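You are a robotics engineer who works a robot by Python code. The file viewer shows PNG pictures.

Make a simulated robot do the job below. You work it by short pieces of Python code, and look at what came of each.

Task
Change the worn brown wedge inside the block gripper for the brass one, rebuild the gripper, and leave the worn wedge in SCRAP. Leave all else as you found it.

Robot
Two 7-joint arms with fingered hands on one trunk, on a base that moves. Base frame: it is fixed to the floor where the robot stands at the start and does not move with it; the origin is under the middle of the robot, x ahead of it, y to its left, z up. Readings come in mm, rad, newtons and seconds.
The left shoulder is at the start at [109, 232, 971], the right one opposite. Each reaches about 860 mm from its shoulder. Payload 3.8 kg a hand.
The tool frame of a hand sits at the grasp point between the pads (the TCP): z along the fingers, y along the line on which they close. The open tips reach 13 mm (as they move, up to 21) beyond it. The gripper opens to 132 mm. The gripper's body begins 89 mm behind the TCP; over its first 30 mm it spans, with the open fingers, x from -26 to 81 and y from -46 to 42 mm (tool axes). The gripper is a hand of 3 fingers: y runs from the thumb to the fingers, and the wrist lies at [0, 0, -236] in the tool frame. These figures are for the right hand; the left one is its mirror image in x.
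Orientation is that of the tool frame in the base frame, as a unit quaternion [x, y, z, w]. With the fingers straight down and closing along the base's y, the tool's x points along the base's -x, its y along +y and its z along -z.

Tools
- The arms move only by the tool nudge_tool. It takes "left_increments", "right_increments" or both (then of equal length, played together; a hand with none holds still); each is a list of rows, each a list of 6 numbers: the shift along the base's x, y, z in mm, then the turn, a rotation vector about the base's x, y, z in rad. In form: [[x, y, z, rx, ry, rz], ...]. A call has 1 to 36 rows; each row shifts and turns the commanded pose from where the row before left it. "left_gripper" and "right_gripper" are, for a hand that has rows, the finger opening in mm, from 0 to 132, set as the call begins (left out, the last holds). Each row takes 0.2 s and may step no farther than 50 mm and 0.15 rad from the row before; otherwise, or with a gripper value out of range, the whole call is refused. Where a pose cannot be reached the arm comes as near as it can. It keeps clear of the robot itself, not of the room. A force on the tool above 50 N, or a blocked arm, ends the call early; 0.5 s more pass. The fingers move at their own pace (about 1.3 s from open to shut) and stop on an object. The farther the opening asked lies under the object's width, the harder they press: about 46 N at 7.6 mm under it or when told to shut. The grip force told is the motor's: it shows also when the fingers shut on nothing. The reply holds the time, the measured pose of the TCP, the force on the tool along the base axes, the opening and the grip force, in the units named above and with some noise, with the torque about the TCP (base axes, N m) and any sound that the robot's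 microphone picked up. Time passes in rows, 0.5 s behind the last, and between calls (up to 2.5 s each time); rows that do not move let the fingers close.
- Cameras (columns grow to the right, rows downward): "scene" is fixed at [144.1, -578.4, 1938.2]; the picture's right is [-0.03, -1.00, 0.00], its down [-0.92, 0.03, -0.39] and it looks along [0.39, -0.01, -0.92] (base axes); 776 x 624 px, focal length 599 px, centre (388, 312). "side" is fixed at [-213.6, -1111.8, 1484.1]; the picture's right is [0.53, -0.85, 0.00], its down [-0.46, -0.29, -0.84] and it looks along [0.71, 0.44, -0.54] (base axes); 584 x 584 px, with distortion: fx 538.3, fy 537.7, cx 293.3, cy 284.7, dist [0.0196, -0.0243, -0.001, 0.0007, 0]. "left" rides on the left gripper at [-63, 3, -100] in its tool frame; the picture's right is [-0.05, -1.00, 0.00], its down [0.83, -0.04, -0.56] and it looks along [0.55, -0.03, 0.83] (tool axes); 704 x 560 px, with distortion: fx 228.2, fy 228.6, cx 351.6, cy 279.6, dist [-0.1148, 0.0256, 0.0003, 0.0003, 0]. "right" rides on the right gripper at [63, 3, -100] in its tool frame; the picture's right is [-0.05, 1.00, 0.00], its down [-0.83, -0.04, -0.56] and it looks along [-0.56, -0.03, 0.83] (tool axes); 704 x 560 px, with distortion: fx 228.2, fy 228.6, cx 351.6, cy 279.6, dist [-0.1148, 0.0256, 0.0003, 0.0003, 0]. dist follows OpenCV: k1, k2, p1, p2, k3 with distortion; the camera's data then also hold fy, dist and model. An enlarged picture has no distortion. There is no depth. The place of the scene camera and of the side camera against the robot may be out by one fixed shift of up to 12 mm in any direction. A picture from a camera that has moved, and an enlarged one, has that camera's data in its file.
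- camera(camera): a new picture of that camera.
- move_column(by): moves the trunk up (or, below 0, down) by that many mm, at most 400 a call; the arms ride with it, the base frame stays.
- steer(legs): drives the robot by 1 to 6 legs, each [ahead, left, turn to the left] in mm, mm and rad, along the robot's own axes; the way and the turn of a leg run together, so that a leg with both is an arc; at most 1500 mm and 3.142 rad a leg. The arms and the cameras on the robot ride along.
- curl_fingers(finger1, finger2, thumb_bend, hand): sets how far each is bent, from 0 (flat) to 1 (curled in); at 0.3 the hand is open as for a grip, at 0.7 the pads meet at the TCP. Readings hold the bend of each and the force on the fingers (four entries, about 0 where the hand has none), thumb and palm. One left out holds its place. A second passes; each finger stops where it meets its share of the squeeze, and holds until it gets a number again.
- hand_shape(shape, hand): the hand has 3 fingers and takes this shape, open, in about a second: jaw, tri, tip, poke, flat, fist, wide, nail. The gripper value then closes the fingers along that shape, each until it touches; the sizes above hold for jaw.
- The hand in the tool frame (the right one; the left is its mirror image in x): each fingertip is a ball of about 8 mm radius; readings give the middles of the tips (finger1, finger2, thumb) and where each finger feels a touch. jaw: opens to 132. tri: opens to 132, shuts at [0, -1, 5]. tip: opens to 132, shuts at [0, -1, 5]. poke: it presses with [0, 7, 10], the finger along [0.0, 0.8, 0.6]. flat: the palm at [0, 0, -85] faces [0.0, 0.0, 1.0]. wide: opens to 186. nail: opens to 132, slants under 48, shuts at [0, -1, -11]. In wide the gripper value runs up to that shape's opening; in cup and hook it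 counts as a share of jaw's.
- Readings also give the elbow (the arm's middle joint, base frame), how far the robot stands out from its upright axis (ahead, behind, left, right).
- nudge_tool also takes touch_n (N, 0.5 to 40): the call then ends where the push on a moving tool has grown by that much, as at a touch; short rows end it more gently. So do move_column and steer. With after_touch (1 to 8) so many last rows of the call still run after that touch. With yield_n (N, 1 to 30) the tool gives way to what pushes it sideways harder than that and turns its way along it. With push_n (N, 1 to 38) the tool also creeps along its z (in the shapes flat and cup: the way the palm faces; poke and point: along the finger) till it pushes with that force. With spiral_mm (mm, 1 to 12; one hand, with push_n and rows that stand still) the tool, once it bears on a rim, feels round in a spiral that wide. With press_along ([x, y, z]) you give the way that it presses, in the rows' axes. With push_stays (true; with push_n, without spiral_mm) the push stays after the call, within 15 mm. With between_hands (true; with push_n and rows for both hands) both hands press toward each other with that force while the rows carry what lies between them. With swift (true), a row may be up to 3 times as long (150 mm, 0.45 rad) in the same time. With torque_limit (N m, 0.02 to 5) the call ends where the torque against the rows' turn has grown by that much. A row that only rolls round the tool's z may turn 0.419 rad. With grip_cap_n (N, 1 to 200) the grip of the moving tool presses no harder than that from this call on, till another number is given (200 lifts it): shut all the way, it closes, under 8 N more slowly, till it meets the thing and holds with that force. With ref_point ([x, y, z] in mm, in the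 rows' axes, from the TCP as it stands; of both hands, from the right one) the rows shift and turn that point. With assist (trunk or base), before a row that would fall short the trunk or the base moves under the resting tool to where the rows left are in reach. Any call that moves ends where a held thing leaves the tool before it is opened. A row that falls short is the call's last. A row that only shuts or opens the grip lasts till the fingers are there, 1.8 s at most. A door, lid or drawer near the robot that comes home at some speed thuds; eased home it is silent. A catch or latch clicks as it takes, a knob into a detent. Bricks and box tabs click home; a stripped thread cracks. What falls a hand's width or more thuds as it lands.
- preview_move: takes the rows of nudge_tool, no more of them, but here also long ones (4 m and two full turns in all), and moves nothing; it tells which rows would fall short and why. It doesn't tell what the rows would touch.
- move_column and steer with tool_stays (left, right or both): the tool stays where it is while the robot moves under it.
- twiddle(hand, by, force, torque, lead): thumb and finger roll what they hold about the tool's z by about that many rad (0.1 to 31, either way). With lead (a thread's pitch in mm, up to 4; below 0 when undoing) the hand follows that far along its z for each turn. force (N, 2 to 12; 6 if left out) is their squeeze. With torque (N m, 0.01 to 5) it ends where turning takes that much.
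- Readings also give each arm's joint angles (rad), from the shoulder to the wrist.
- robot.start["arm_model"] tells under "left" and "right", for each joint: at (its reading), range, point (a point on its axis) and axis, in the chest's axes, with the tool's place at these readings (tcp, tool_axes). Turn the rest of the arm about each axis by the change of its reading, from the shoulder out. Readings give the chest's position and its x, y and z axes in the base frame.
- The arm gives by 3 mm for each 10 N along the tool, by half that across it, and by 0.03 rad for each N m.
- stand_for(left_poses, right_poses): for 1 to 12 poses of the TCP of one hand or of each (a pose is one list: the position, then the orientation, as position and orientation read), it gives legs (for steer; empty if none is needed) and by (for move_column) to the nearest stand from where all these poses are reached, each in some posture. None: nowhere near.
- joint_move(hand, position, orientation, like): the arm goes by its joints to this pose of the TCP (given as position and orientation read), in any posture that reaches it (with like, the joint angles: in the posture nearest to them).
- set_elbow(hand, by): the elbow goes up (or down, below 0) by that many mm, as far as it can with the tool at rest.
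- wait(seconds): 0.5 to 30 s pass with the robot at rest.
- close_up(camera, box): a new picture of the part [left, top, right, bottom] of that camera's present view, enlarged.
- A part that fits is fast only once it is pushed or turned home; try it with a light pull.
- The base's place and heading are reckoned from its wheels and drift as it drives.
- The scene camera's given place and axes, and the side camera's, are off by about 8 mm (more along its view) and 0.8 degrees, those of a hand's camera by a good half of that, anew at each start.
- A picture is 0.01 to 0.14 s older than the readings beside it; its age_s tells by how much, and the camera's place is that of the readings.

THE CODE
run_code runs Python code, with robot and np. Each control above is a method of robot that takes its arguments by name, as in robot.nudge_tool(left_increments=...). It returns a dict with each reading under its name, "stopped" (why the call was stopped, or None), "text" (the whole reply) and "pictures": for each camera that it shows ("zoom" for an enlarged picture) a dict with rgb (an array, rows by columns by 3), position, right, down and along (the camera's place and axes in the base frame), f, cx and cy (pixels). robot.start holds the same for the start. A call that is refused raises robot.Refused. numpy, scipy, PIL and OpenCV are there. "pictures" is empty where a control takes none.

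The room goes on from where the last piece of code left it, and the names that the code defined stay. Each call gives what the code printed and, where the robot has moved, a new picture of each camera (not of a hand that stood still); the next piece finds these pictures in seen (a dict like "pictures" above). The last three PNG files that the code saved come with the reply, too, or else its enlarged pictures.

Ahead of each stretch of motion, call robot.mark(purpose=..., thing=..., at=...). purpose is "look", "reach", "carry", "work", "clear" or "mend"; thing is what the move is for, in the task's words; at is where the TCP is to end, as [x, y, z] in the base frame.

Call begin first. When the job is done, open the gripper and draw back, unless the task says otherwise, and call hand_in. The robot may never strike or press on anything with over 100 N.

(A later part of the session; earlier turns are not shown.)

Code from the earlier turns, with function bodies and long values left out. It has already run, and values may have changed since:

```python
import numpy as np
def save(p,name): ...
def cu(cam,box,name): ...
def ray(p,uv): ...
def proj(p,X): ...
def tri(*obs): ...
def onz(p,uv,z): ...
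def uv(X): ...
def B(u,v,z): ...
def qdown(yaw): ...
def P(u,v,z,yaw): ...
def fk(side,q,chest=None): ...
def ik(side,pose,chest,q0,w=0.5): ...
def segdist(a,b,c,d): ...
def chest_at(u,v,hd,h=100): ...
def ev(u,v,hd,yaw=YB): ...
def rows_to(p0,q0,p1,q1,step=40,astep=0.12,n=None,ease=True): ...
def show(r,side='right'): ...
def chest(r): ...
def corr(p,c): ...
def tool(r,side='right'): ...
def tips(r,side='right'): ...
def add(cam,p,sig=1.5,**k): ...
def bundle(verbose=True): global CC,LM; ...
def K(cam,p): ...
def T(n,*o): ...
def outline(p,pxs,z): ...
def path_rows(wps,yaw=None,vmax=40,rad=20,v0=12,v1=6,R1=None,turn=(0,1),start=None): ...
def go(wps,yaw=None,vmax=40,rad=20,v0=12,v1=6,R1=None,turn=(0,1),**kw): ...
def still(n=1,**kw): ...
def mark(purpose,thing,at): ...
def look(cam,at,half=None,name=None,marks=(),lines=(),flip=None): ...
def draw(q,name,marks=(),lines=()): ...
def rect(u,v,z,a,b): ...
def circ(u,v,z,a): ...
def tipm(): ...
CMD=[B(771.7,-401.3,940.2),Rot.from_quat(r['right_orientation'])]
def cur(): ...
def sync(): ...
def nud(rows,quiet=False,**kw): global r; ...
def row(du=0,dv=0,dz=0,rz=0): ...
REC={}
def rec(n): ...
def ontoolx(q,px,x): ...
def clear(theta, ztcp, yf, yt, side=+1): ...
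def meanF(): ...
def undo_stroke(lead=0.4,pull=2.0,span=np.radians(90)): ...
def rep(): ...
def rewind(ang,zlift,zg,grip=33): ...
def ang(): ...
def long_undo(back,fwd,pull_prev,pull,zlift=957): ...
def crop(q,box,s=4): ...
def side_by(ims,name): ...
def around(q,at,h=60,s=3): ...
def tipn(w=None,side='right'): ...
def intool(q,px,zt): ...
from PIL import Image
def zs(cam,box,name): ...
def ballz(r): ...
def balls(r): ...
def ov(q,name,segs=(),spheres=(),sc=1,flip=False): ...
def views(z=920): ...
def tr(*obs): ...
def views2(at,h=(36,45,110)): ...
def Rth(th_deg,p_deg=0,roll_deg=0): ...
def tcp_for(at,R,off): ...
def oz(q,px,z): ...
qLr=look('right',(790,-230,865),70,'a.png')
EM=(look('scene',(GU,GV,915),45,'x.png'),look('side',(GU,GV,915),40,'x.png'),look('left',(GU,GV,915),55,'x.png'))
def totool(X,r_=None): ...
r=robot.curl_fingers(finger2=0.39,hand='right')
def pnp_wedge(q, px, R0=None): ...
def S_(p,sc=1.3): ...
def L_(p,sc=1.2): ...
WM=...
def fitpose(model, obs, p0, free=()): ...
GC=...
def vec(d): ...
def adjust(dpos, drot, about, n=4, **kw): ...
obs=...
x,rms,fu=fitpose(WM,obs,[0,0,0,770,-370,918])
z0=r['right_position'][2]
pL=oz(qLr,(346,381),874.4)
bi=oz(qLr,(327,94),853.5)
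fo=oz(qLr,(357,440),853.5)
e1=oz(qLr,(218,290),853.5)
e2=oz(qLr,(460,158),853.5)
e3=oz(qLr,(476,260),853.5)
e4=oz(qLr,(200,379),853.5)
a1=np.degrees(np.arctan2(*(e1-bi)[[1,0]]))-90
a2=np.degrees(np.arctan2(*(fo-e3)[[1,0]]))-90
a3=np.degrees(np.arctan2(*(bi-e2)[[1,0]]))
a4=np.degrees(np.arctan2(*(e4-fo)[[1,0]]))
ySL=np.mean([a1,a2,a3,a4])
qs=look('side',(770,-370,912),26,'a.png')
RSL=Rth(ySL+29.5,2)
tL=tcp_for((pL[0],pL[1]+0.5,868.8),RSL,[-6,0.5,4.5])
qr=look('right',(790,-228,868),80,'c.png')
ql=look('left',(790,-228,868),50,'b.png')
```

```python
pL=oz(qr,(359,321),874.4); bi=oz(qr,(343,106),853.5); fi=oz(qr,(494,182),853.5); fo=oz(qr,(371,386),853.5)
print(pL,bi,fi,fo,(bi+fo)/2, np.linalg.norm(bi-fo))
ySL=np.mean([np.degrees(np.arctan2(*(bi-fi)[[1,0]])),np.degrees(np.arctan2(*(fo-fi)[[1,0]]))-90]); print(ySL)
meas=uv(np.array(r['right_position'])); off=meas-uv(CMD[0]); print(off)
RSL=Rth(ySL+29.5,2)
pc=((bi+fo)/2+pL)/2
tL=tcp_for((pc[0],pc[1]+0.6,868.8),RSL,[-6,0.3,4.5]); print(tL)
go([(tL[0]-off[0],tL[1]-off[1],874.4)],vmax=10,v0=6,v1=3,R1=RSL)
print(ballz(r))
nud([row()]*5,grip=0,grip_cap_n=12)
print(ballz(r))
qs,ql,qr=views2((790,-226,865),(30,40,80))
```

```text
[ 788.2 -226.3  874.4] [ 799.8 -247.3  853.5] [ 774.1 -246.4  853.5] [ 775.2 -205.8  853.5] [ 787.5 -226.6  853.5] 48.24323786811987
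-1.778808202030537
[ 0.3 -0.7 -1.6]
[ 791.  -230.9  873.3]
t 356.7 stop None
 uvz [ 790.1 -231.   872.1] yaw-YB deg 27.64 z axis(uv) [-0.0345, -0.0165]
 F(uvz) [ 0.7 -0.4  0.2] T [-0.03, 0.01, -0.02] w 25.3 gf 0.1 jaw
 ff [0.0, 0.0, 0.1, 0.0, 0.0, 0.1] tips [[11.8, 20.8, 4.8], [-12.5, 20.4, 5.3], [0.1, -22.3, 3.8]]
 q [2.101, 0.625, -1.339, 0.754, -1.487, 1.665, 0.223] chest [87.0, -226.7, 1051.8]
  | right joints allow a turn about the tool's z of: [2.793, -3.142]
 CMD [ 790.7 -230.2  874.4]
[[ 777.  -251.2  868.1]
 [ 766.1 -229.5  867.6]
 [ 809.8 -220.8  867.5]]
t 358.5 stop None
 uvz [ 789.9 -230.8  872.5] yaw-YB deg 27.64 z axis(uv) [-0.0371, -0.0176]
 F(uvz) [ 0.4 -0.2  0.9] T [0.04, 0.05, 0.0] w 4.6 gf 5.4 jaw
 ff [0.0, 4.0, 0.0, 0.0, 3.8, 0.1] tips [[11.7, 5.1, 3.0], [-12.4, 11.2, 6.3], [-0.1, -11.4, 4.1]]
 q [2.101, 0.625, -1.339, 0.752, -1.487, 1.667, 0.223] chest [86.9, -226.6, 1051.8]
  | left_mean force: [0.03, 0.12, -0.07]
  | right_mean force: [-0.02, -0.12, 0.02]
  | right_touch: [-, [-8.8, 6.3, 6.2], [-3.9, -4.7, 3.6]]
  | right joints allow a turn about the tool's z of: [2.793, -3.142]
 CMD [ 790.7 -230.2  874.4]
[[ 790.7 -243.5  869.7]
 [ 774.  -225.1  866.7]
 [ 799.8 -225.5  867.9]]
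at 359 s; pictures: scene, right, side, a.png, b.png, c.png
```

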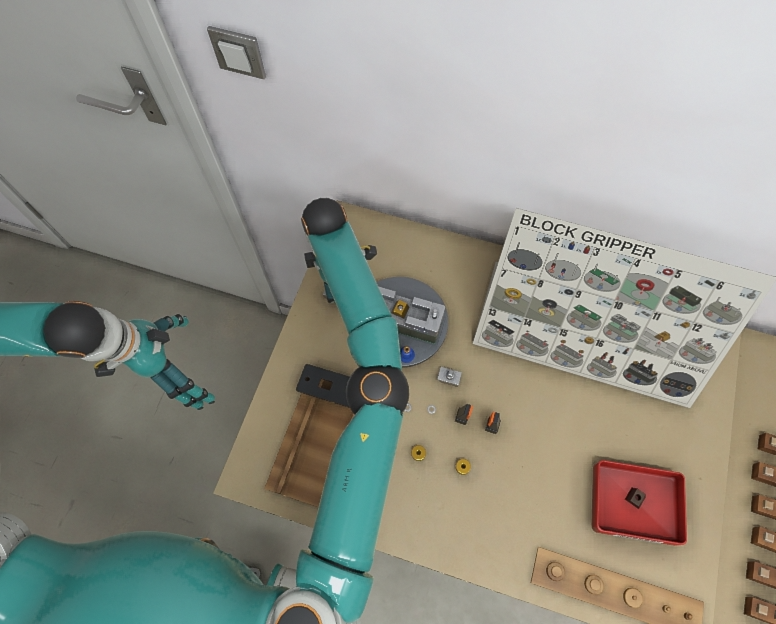

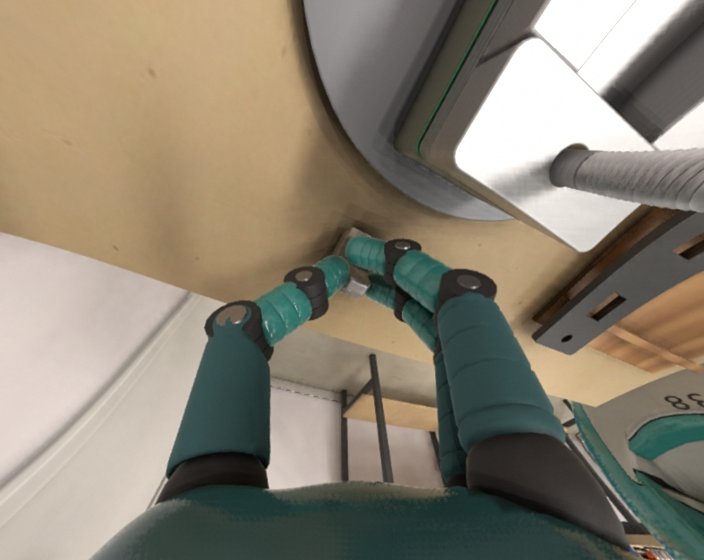

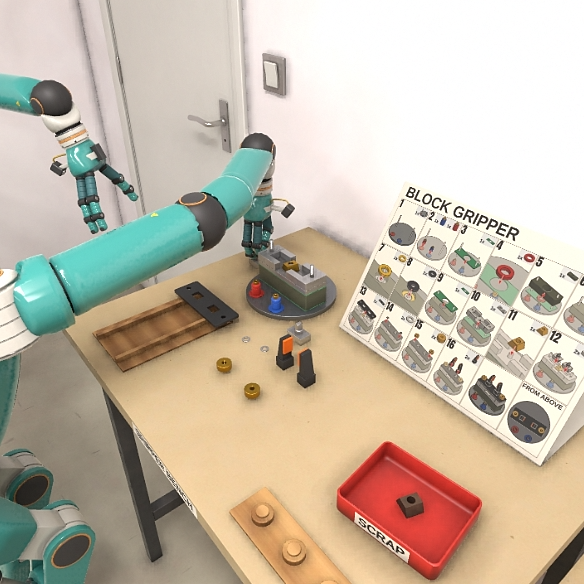

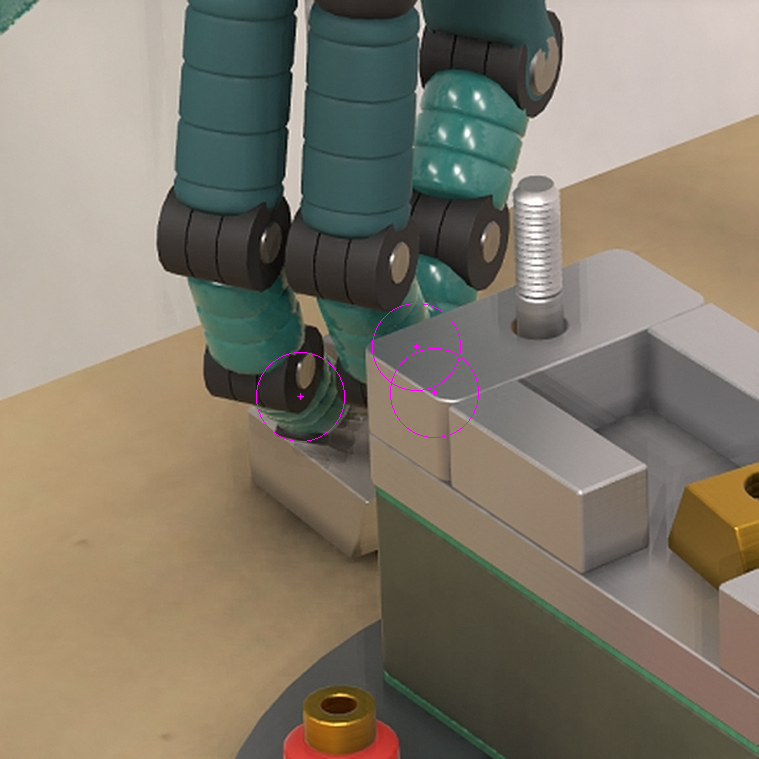

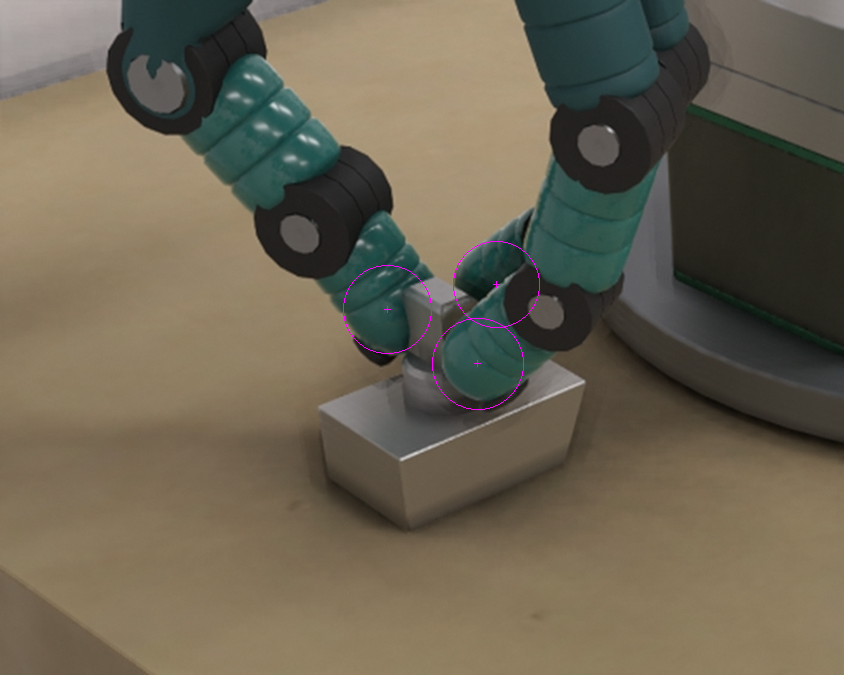

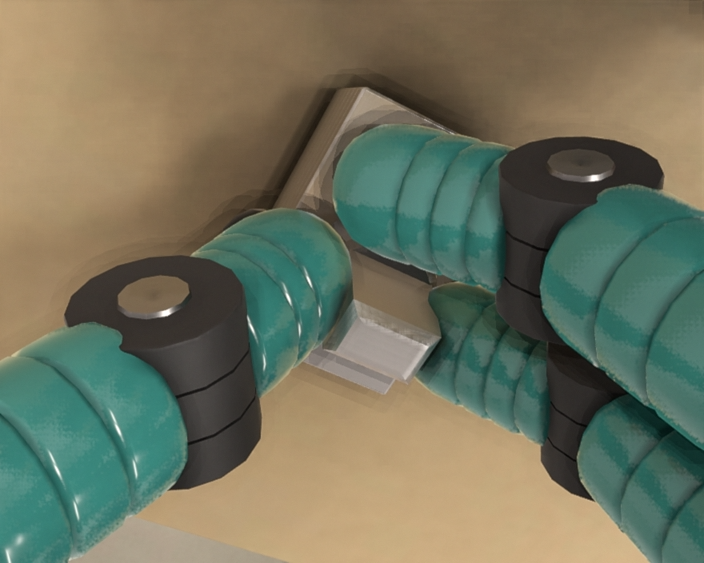

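```python
RSL=Rth(29.5,2)
tL=tcp_for((769.7,-340.6,933),RSL,[-6,0.3,4.5]); print(tL)
mark('carry','left slider',(tL[0],tL[1],936.5))
c=uv(CMD[0])
rows=path_rows([(c[0],c[1],992),(tL[0],tL[1],992),(tL[0],tL[1],956)],vmax=30,rad=18,v0=4,v1=4,R1=RSL)
nud([row(),row()]+[list(map(float,x)) for x in rows])
qs,ql,qr=views2((770,-341,928),(28,36,90))
```

```text
[ 773.1 -345.6  937.5]
t 361.8 stop None
 uvz [ 773.2 -346.6  954.6] yaw-YB deg 29.75 z axis(uv) [-0.0323, -0.0178]
 F(uvz) [-0.1  0.1 -1.1] T [0.0, 0.03, 0.0] w 1.8 gf 12.3 jaw
 ff [0.0, 8.2, 0.1, 0.1, 9.1, 0.0] tips [[11.7, 0.1, 2.7], [-12.4, 11.2, 6.3], [0.0, -8.4, 3.0]]
 q [2.145, 0.976, -1.288, 1.038, -1.442, 1.801, 0.157] chest [87.0, -226.6, 1051.8]
  | right_touch: [-, [-9.1, 6.7, 4.8], [-1.9, -4.8, 4.4]]
  | right joints allow a turn about the tool's z of: [2.793, -3.142]
 CMD [ 773.1 -345.6  956. ]
at 362 s; pictures: scene, right, side, a.png, b.png, c.png
```

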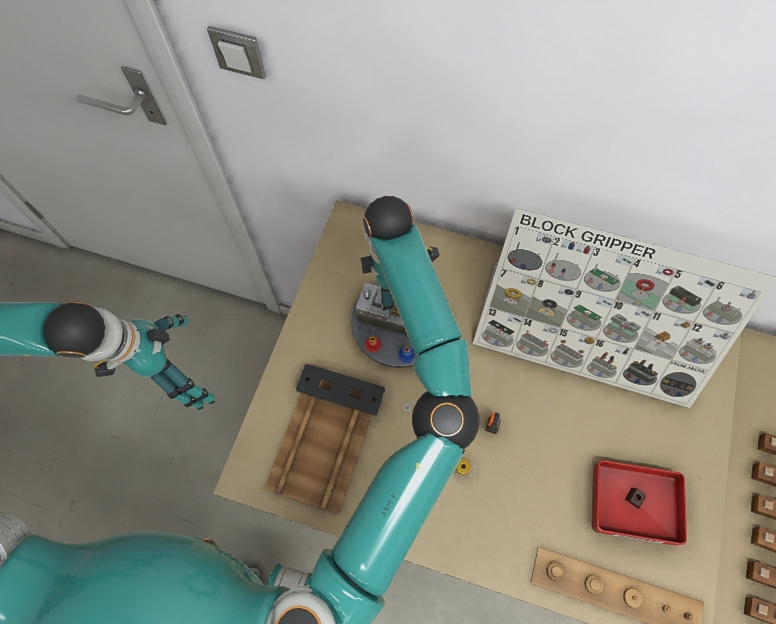

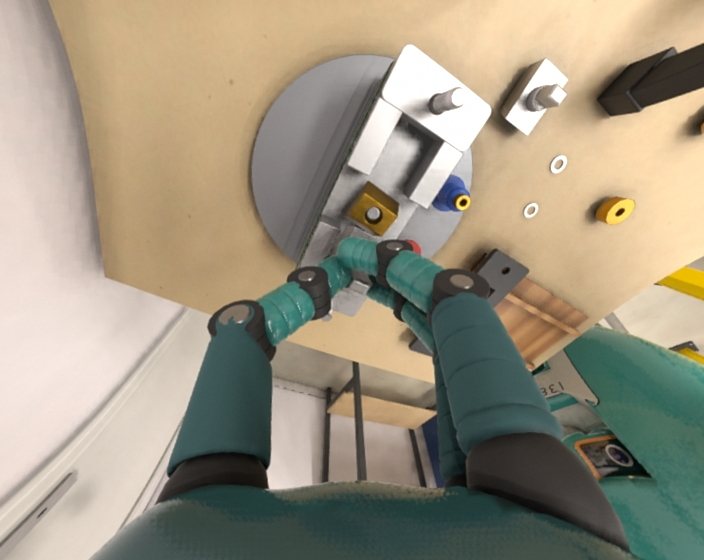

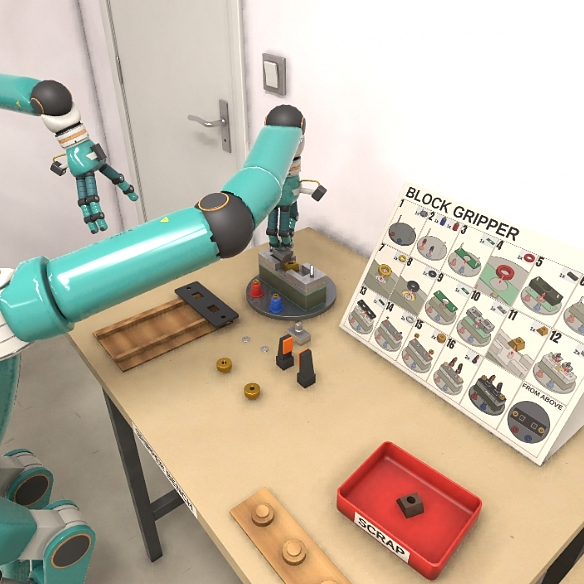

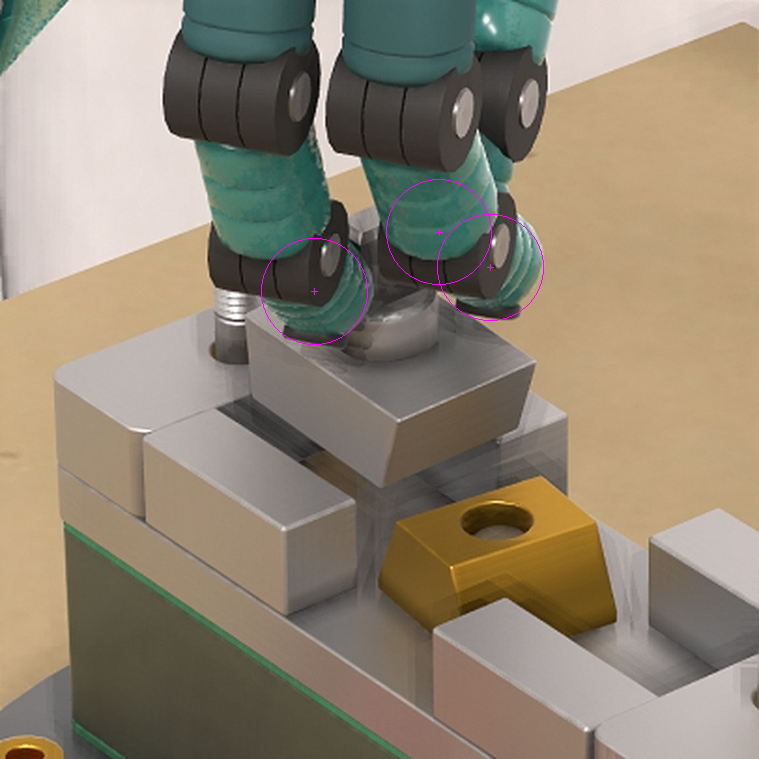

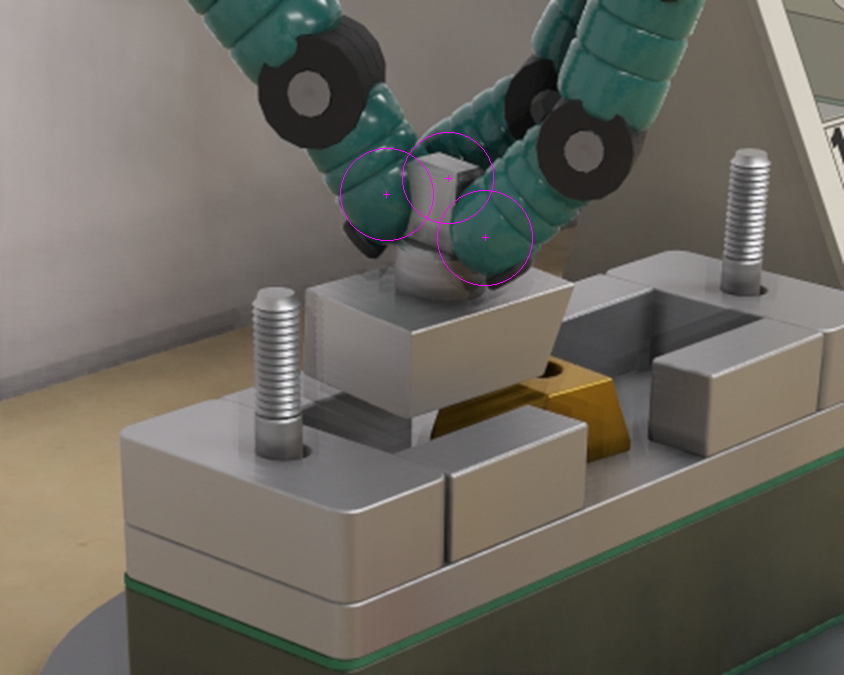

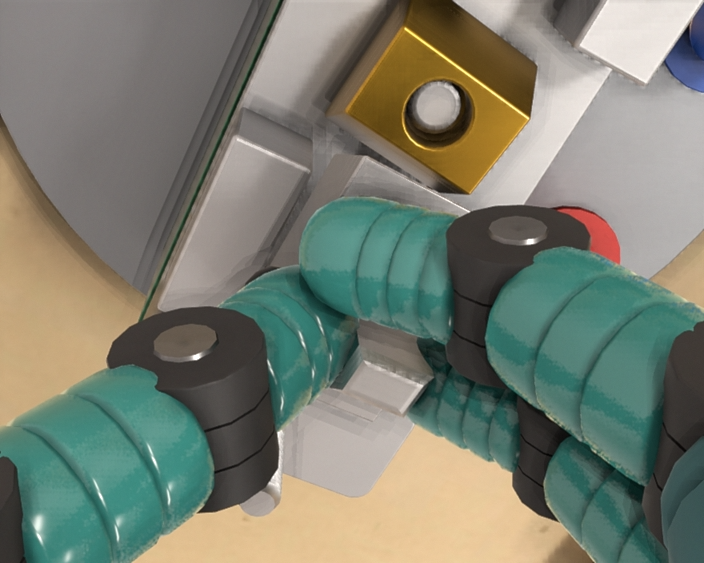

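```python
def SMod(s): # s=+1 left slider, -1 right slider
    return dict(tFI=(-13,-20.3*s,13.8),tBI=(13,-20.3*s,13.8),tFO=(-13,19.9*s,13.8),tBO=(13,19.9*s,13.8),bFI=(-13,-14.3*s,0),bBI=(13,-14.3*s,0),bFO=(-13,19.9*s,0),bBO=(13,19.9*s,0),post=(0,0,34.8))
obs=[(qs,{k:S_(v) for k,v in dict(tFI=(399,421),tBI=(536,364),tFO=(247,318),bFI=(381,487),bBI=(520,430),bFO=(252,396)).items()},[],None),
     (ql,{k:L_(v) for k,v in dict(tFO=(411,332),tBO=(306,290),tFI=(573,284),bFO=(410,417),bBO=(304,372),bFI=(544,372)).items()},[],None)]
x,rms,fu=fitpose(SMod(1),obs,[0,0,0,770,-341,921]); print(np.round(x,2),rms)
for k,a,b in (('LFi',(353,502),(531,406)),('LFo',(286,527),(586,424)),('RFo',(435,629),(709,375)),('RFi',(507,600),(653,358)),('wedge tFR',(454,568),(613,380))):
    print(k,tr((qs,S_(a)),(ql,L_(b))))
print('LeF',oz(qs,S_((218,408)),917.4),'LBo',oz(qs,S_((566,414)),917.4),'RBi',oz(qs,S_((651,538)),917.4), 'ReB',oz(ql,L_((655,289)),917.4))
print('wedge',[oz(qs,S_(p),917.9) for p in ((397,522),(454,568),(595,522),(540,477))])
```

```text
[  -0.7   -2.3   -2.9  769.9 -344.5  923.1] 0.26433033560898234
LFi (array([ 754.8, -353.1,  917.8]), [[-0.4, 0.9], [0.5, 0.8]])
LFo (array([ 742.2, -352.7,  917.8]), [[-0.7, 1.6], [0.8, 1.4]])
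RFo (array([ 742. , -389.5,  917.8]), [[0.2, -0.4], [-0.2, -0.3]])
RFi (array([ 755.3, -389.9,  917.9]), [[0.1, -0.2], [-0.1, -0.1]])
wedge tFR (array([ 755.1, -377.2,  917.1]), [[-0.8, 1.9], [0.9, 1.6]])
LeF [ 756.7 -316.5  917.4] LBo [ 797.4 -352.1  917.4] RBi [ 783.8 -389.1  917.4] ReB [ 782.8 -426.9  917.4]
wedge [array([ 756.5, -361.9,  917.9]), array([ 754.8, -377.8,  917.9]), array([ 779.7, -380.8,  917.9]), array([ 781.7, -365.2,  917.9])]
at 362 s; pictures: none, as the robot has not moved
```

```python
w=[oz(qr,p,917.9) for p in ((409,26),(531,117),(469,193),(347,112))]; print(w); d=(w[0]-w[1])+(w[3]-w[2]); print('wedge yaw',np.degrees(np.arctan2(d[1],d[0])))
g=[oz(qr,p,917.4) for p in ((236,136),(307,173),(580,46),(647,81))]; print(g)
adjust((769.5-x[3],-340.4-x[4],-3.0),(-x[0],-x[1],-0.2-x[2]),x[3:6],3)
qs,ql,qr=views2((770,-341,925),(28,36,90))
```

```text
[array([ 780. , -379.6,  917.9]), array([ 755.5, -376.3,  917.9]), array([ 757.7, -360.6,  917.9]), array([ 782.4, -363.6,  917.9])]
wedge yaw -7.296946153975179
[array([ 796.7, -351.9,  917.4]), array([ 783.6, -351.4,  917.4]), array([ 754.7, -389. ,  917.4]), array([ 741.9, -389.4,  917.4])]
t 362.9 stop None
 uvz [ 773.  -342.8  951.5] yaw-YB deg 32.75 z axis(uv) [-0.0683, -0.0018]
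 F(uvz) [-0.3  0.8 -1.1] T [-0.02, -0.01, -0.02] w 1.8 gf 12.3 jaw
 ff [0.1, 8.5, 0.0, 0.0, 9.4, 0.1] tips [[11.7, 0.1, 2.7], [-12.4, 11.2, 6.3], [0.1, -10.2, 3.0]]
 q [2.143, 0.939, -1.286, 0.969, -1.426, 1.82, 0.08] chest [87.1, -226.6, 1051.8]
  | right_touch: [-, [-9.3, 7.4, 5.8], [-2.2, -4.5, 4.4]]
  | right joints allow a turn about the tool's z of: [2.967, -2.967]
 CMD [ 774.1 -341.7  952.8]
at 363 s; pictures: scene, right, side, a.png, b.png, c.png
```

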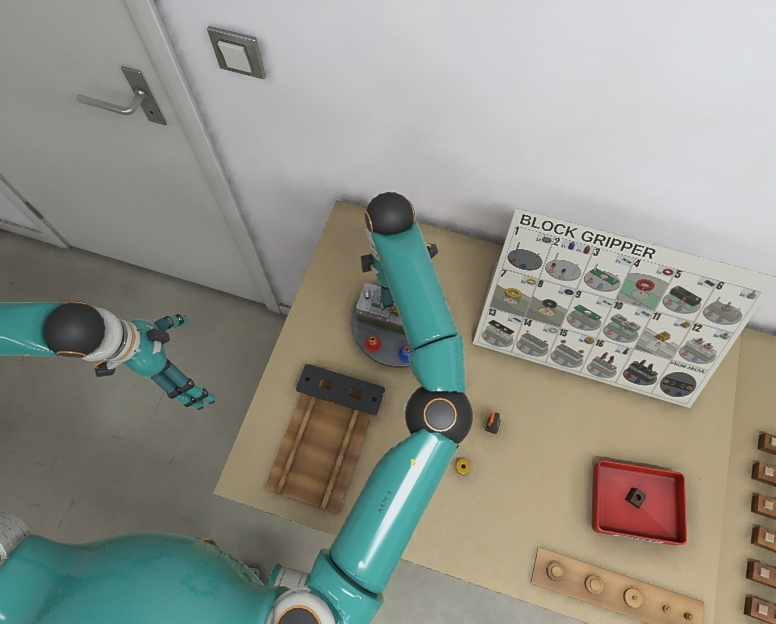

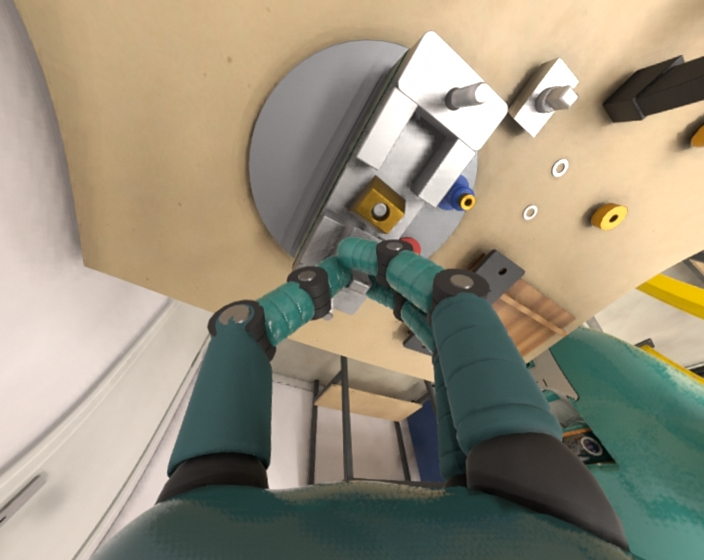

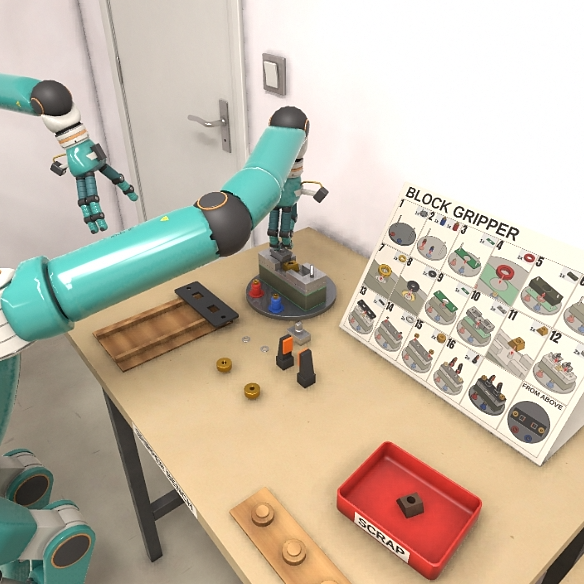

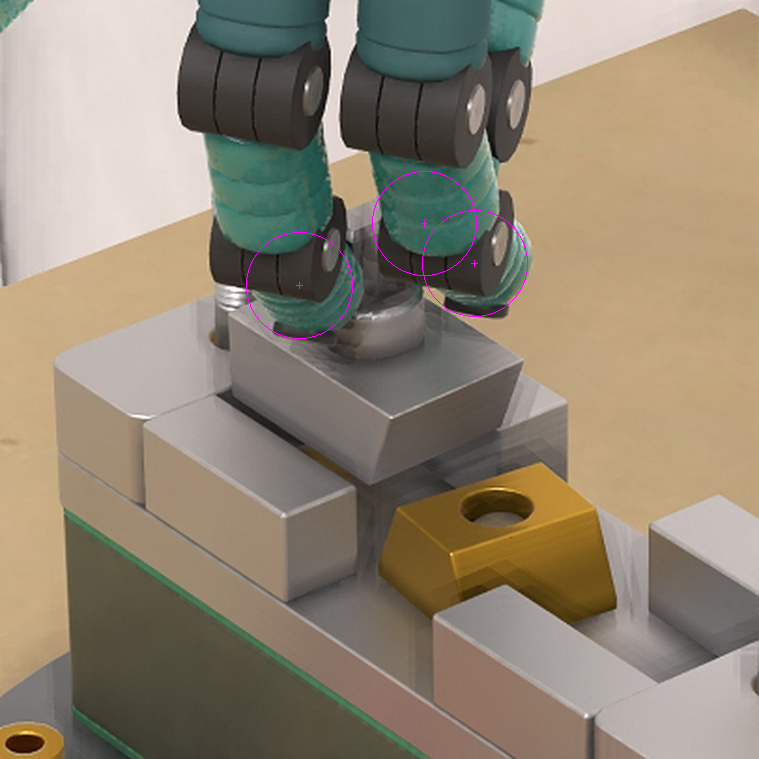

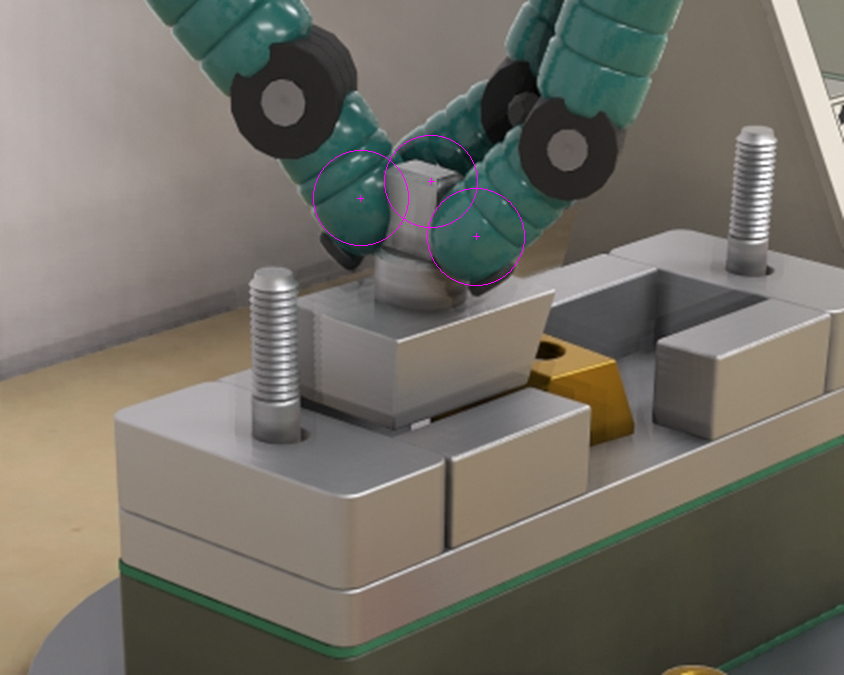

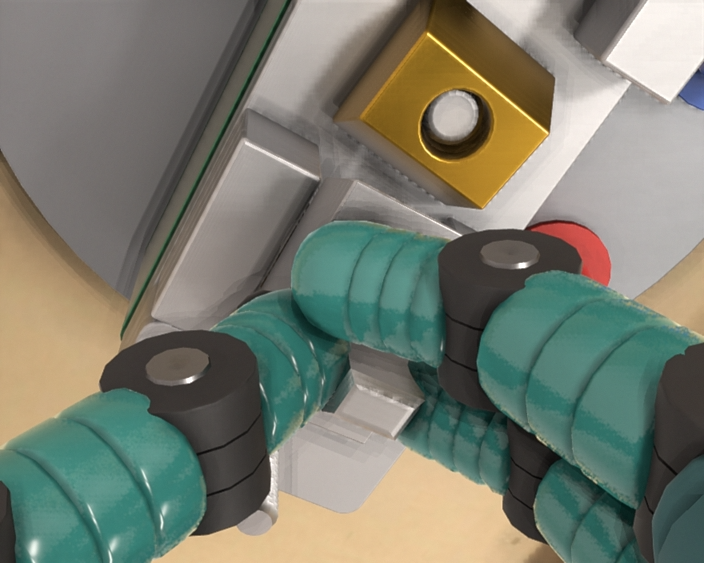

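```python
obs=[(qs,{k:S_(v) for k,v in dict(tFI=(390,418),tBI=(523,361),tFO=(229,315),bFI=(371,484),bBI=(499,428),bFO=(234,394)).items()},[],None),
     (ql,{k:L_(v) for k,v in dict(tFO=(398,341),tFI=(554,290),bFO=(397,429),bFI=(527,381)).items()},[],None)]
x,rms,fu=fitpose(SMod(1),obs,[0,0,0,770,-341,921]); print(np.round(x,2),rms)
for k,a,b in (('LFi',(353,488),(536,388)),('LFo',(286,514),(589,407))): print(k,tr((qs,S_(a)),(ql,L_(b))))
if abs(x[3]-769.5)<1.2 and abs(x[2])<1.5 and abs(x[4]+340.4)<1.5:
    z0=r['right_position'][2]
    nud([row(du=769.5-x[3],dv=-340.3-x[4],dz=-1)]+[row(dz=-2)]*6+[row(dz=-1)]*7,touch_n=4)
    print('sank',z0-r['right_position'][2], 'expected',x[5]-903.4)
    qs,ql,qr=views2((770,-341,918),(28,36,90))
```

```text
[  -0.1   -0.5    0.   769.9 -339.8  918.9] 0.31612860381481656
LFi (array([ 754.5, -353.4,  918.1]), [[-0.6, 1.5], [0.8, 1.3]])
LFo (array([ 742.1, -352.8,  917.8]), [[-0.6, 1.4], [0.7, 1.3]])
t 366.2 stop stopped in row 14 (right hand): the force on the tool changed by as much as was asked; the commanded pose now lies on the row's line, as far along as the tool got
 uvz [ 774.9 -342.6  934.3] yaw-YB deg 32.75 z axis(uv) [-0.0683, -0.0018]
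 F(uvz) [ 0.7 -0.9  1.5] T [0.01, 0.02, 0.02] w 1.8 gf 12.0 jaw
 ff [0.0, 9.6, 0.1, 0.0, 10.9, 0.1] tips [[11.7, 0.1, 2.7], [-12.4, 11.2, 6.3], [0.2, -10.2, 4.3]]
 q [2.114, 0.944, -1.288, 0.995, -1.431, 1.792, 0.089] chest [86.9, -226.6, 1051.8]
  | right_touch: [-, [-9.0, 6.9, 6.4], [-3.1, -4.3, 3.7]]
  | right joints allow a turn about the tool's z of: [2.967, -2.967]
  | stopped in row 14 (right hand): the force on the tool changed by as much as was asked; the commanded pose now lies on the row's line, as far along as the tool got
 CMD [ 774.9 -342.6  934.3]
sank 17.200000000000045 expected 15.519098760464658
at 366 s; pictures: scene, right, side, a.png, b.png, c.png
```

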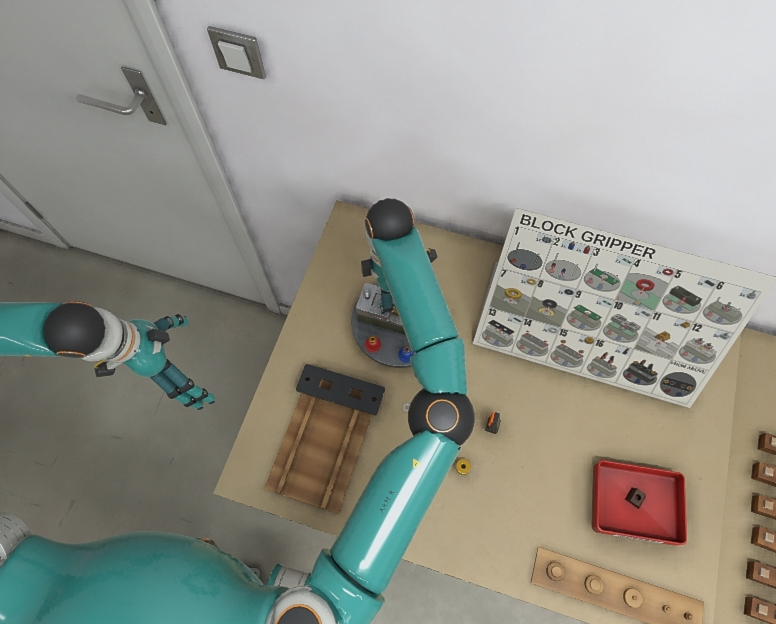

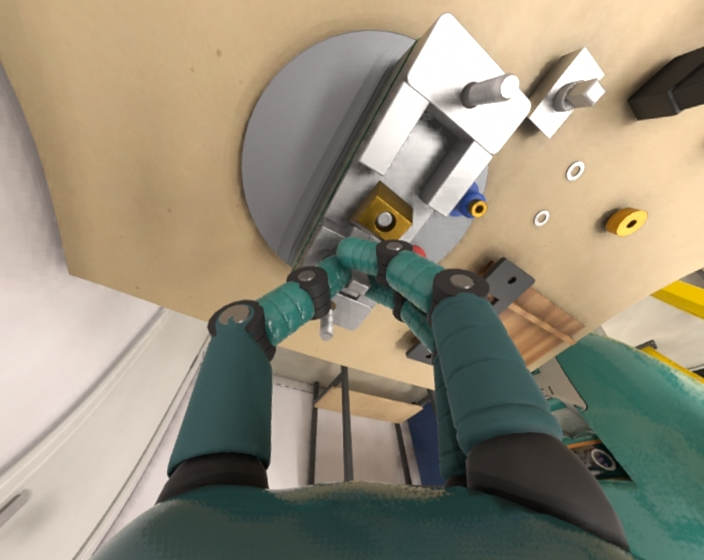

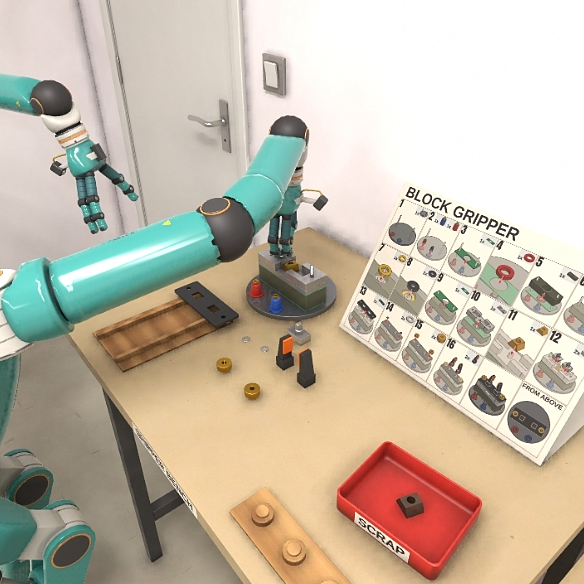

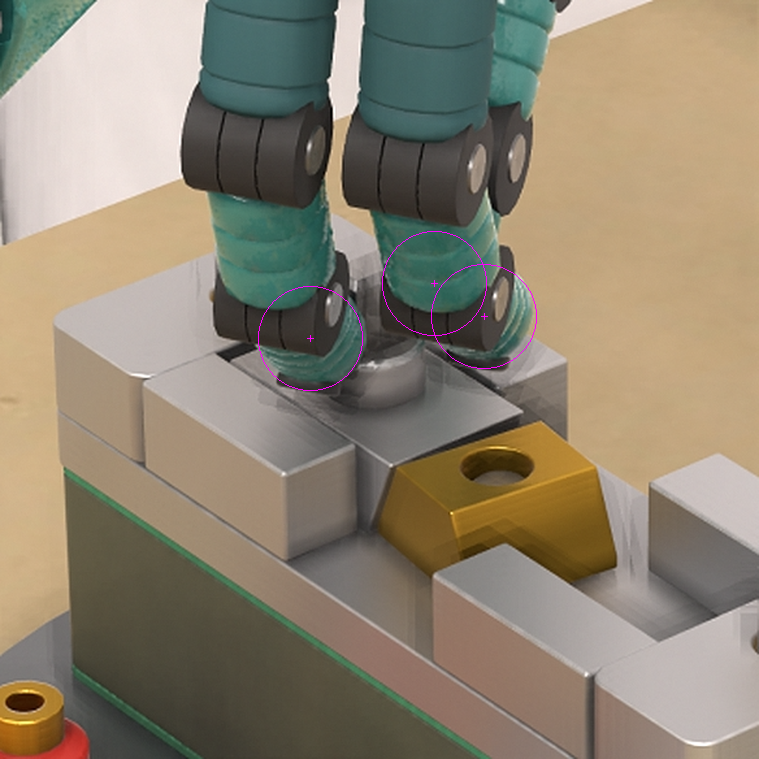

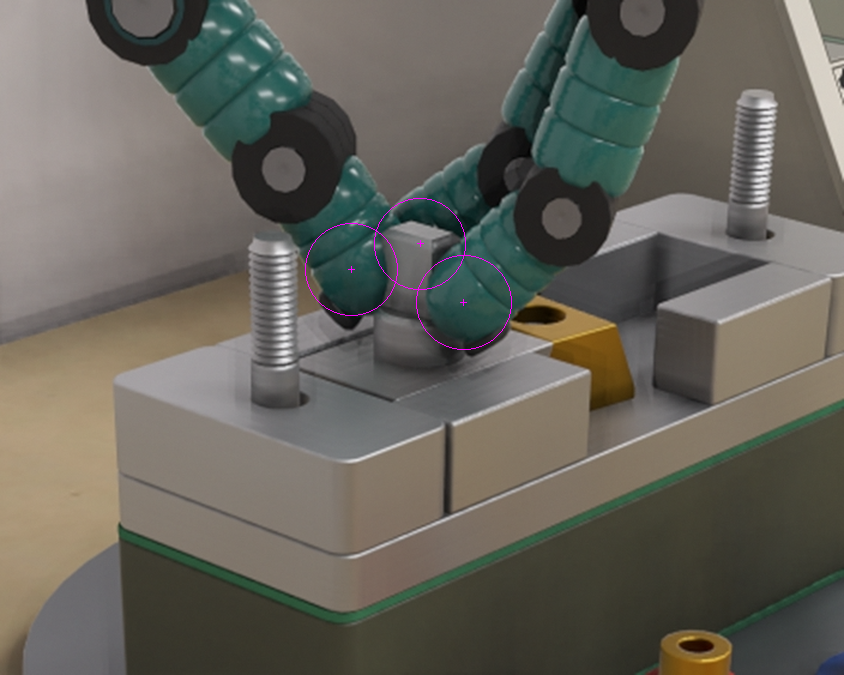

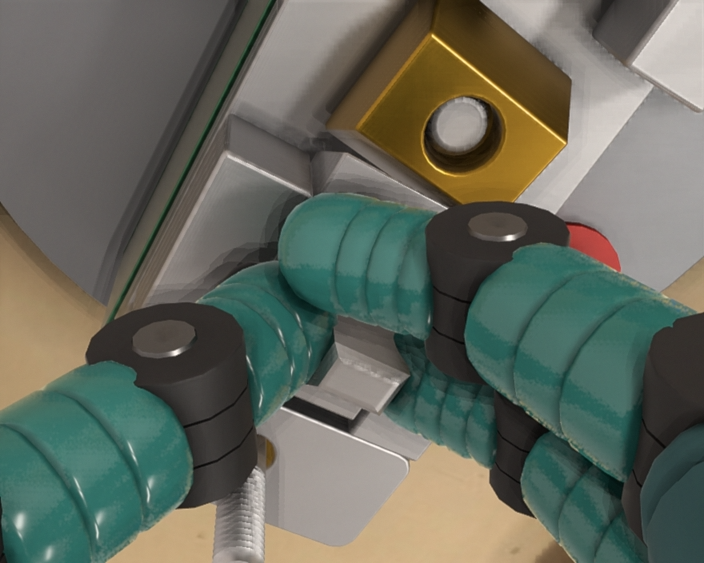

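```python
obs=[(qs,{k:S_(v) for k,v in dict(tFI=(391,468),tBI=(523,411),tFO=(229,364)).items()},[],None),
     (ql,{k:L_(v) for k,v in dict(tFO=(394,399),tBO=(301,369),tFI=(552,345)).items()},[],None)]
x,rms,fu=fitpose(SMod(1),obs,[0,0,0,770,-341,904]); print(np.round(x,2),rms)
z=REC['brass_in']['z']['right']; Image.fromarray(z['rgb']).save('a.png')
Image.fromarray(REC['brass_in']['z']['side']['rgb']).save('b.png')
Image.fromarray(REC['cov_grasp']['z']['side']['rgb']).save('c.png')
```

```text
[  -0.8    1.2   -0.5  768.8 -340.5  903.2] 0.7853935715445236
at 366 s; pictures: a.png, b.png, c.png
```

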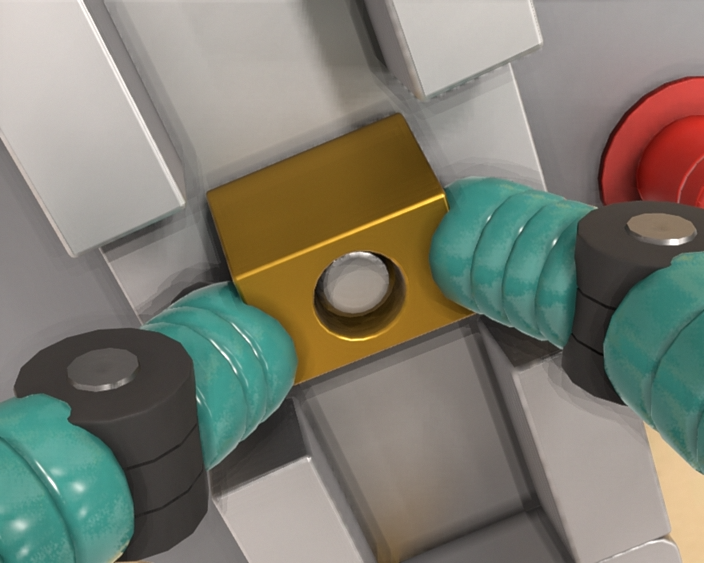

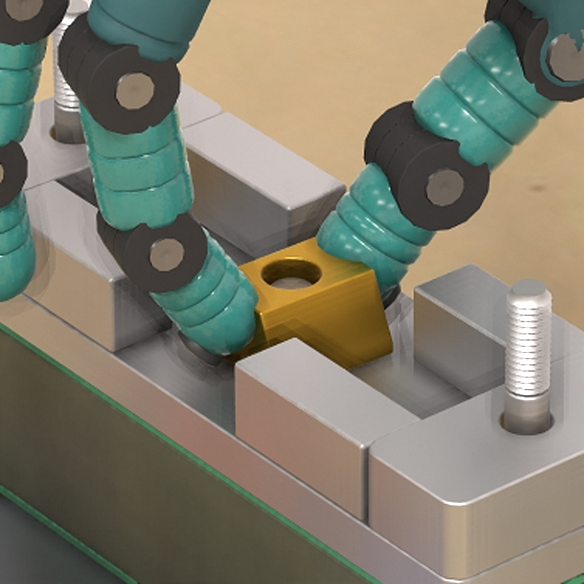

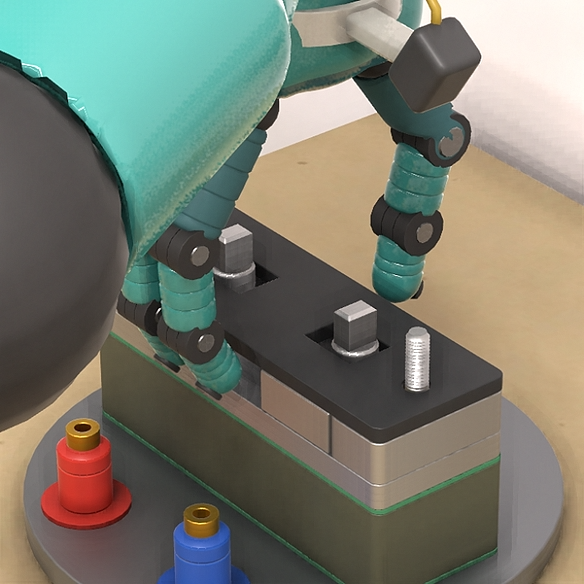

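```python
mark('work','left slider',(774.9,-345.2,934.4))
nud([row(dv=-0.9,dz=0.2),row(dv=-0.9),row(dv=-0.9),row(),row()])
qs,ql,qr=views2((770,-352,918),(24,30,90))
```

```text
t 367.3 stop None
 uvz [ 773.7 -345.5  935.5] yaw-YB deg 32.75 z axis(uv) [-0.0683, -0.0018]
 F(uvz) [-0.8  1.4  0.7] T [0.03, 0.04, -0.04] w 0.6 gf 12.2 jaw
 ff [0.0, 7.7, 0.0, 0.0, 8.7, 0.0] tips [[11.8, -0.7, 2.2], [-11.9, 10.7, 6.1], [-0.1, -7.8, 2.6]]
 q [2.112, 0.951, -1.286, 0.997, -1.431, 1.792, 0.086] chest [86.9, -226.4, 1051.8]
  | left_mean force: [-0.64, 0.11, 0.17]
  | right_mean force: [0.41, 1.08, 0.63]
  | right_touch: [-, [-8.7, 7.3, 7.0], [-1.0, -3.8, 3.0]]
  | right joints allow a turn about the tool's z of: [2.967, -2.967]
 CMD [ 774.9 -345.3  934.5]
at 367 s; pictures: scene, side, a.png, b.png, c.png
```

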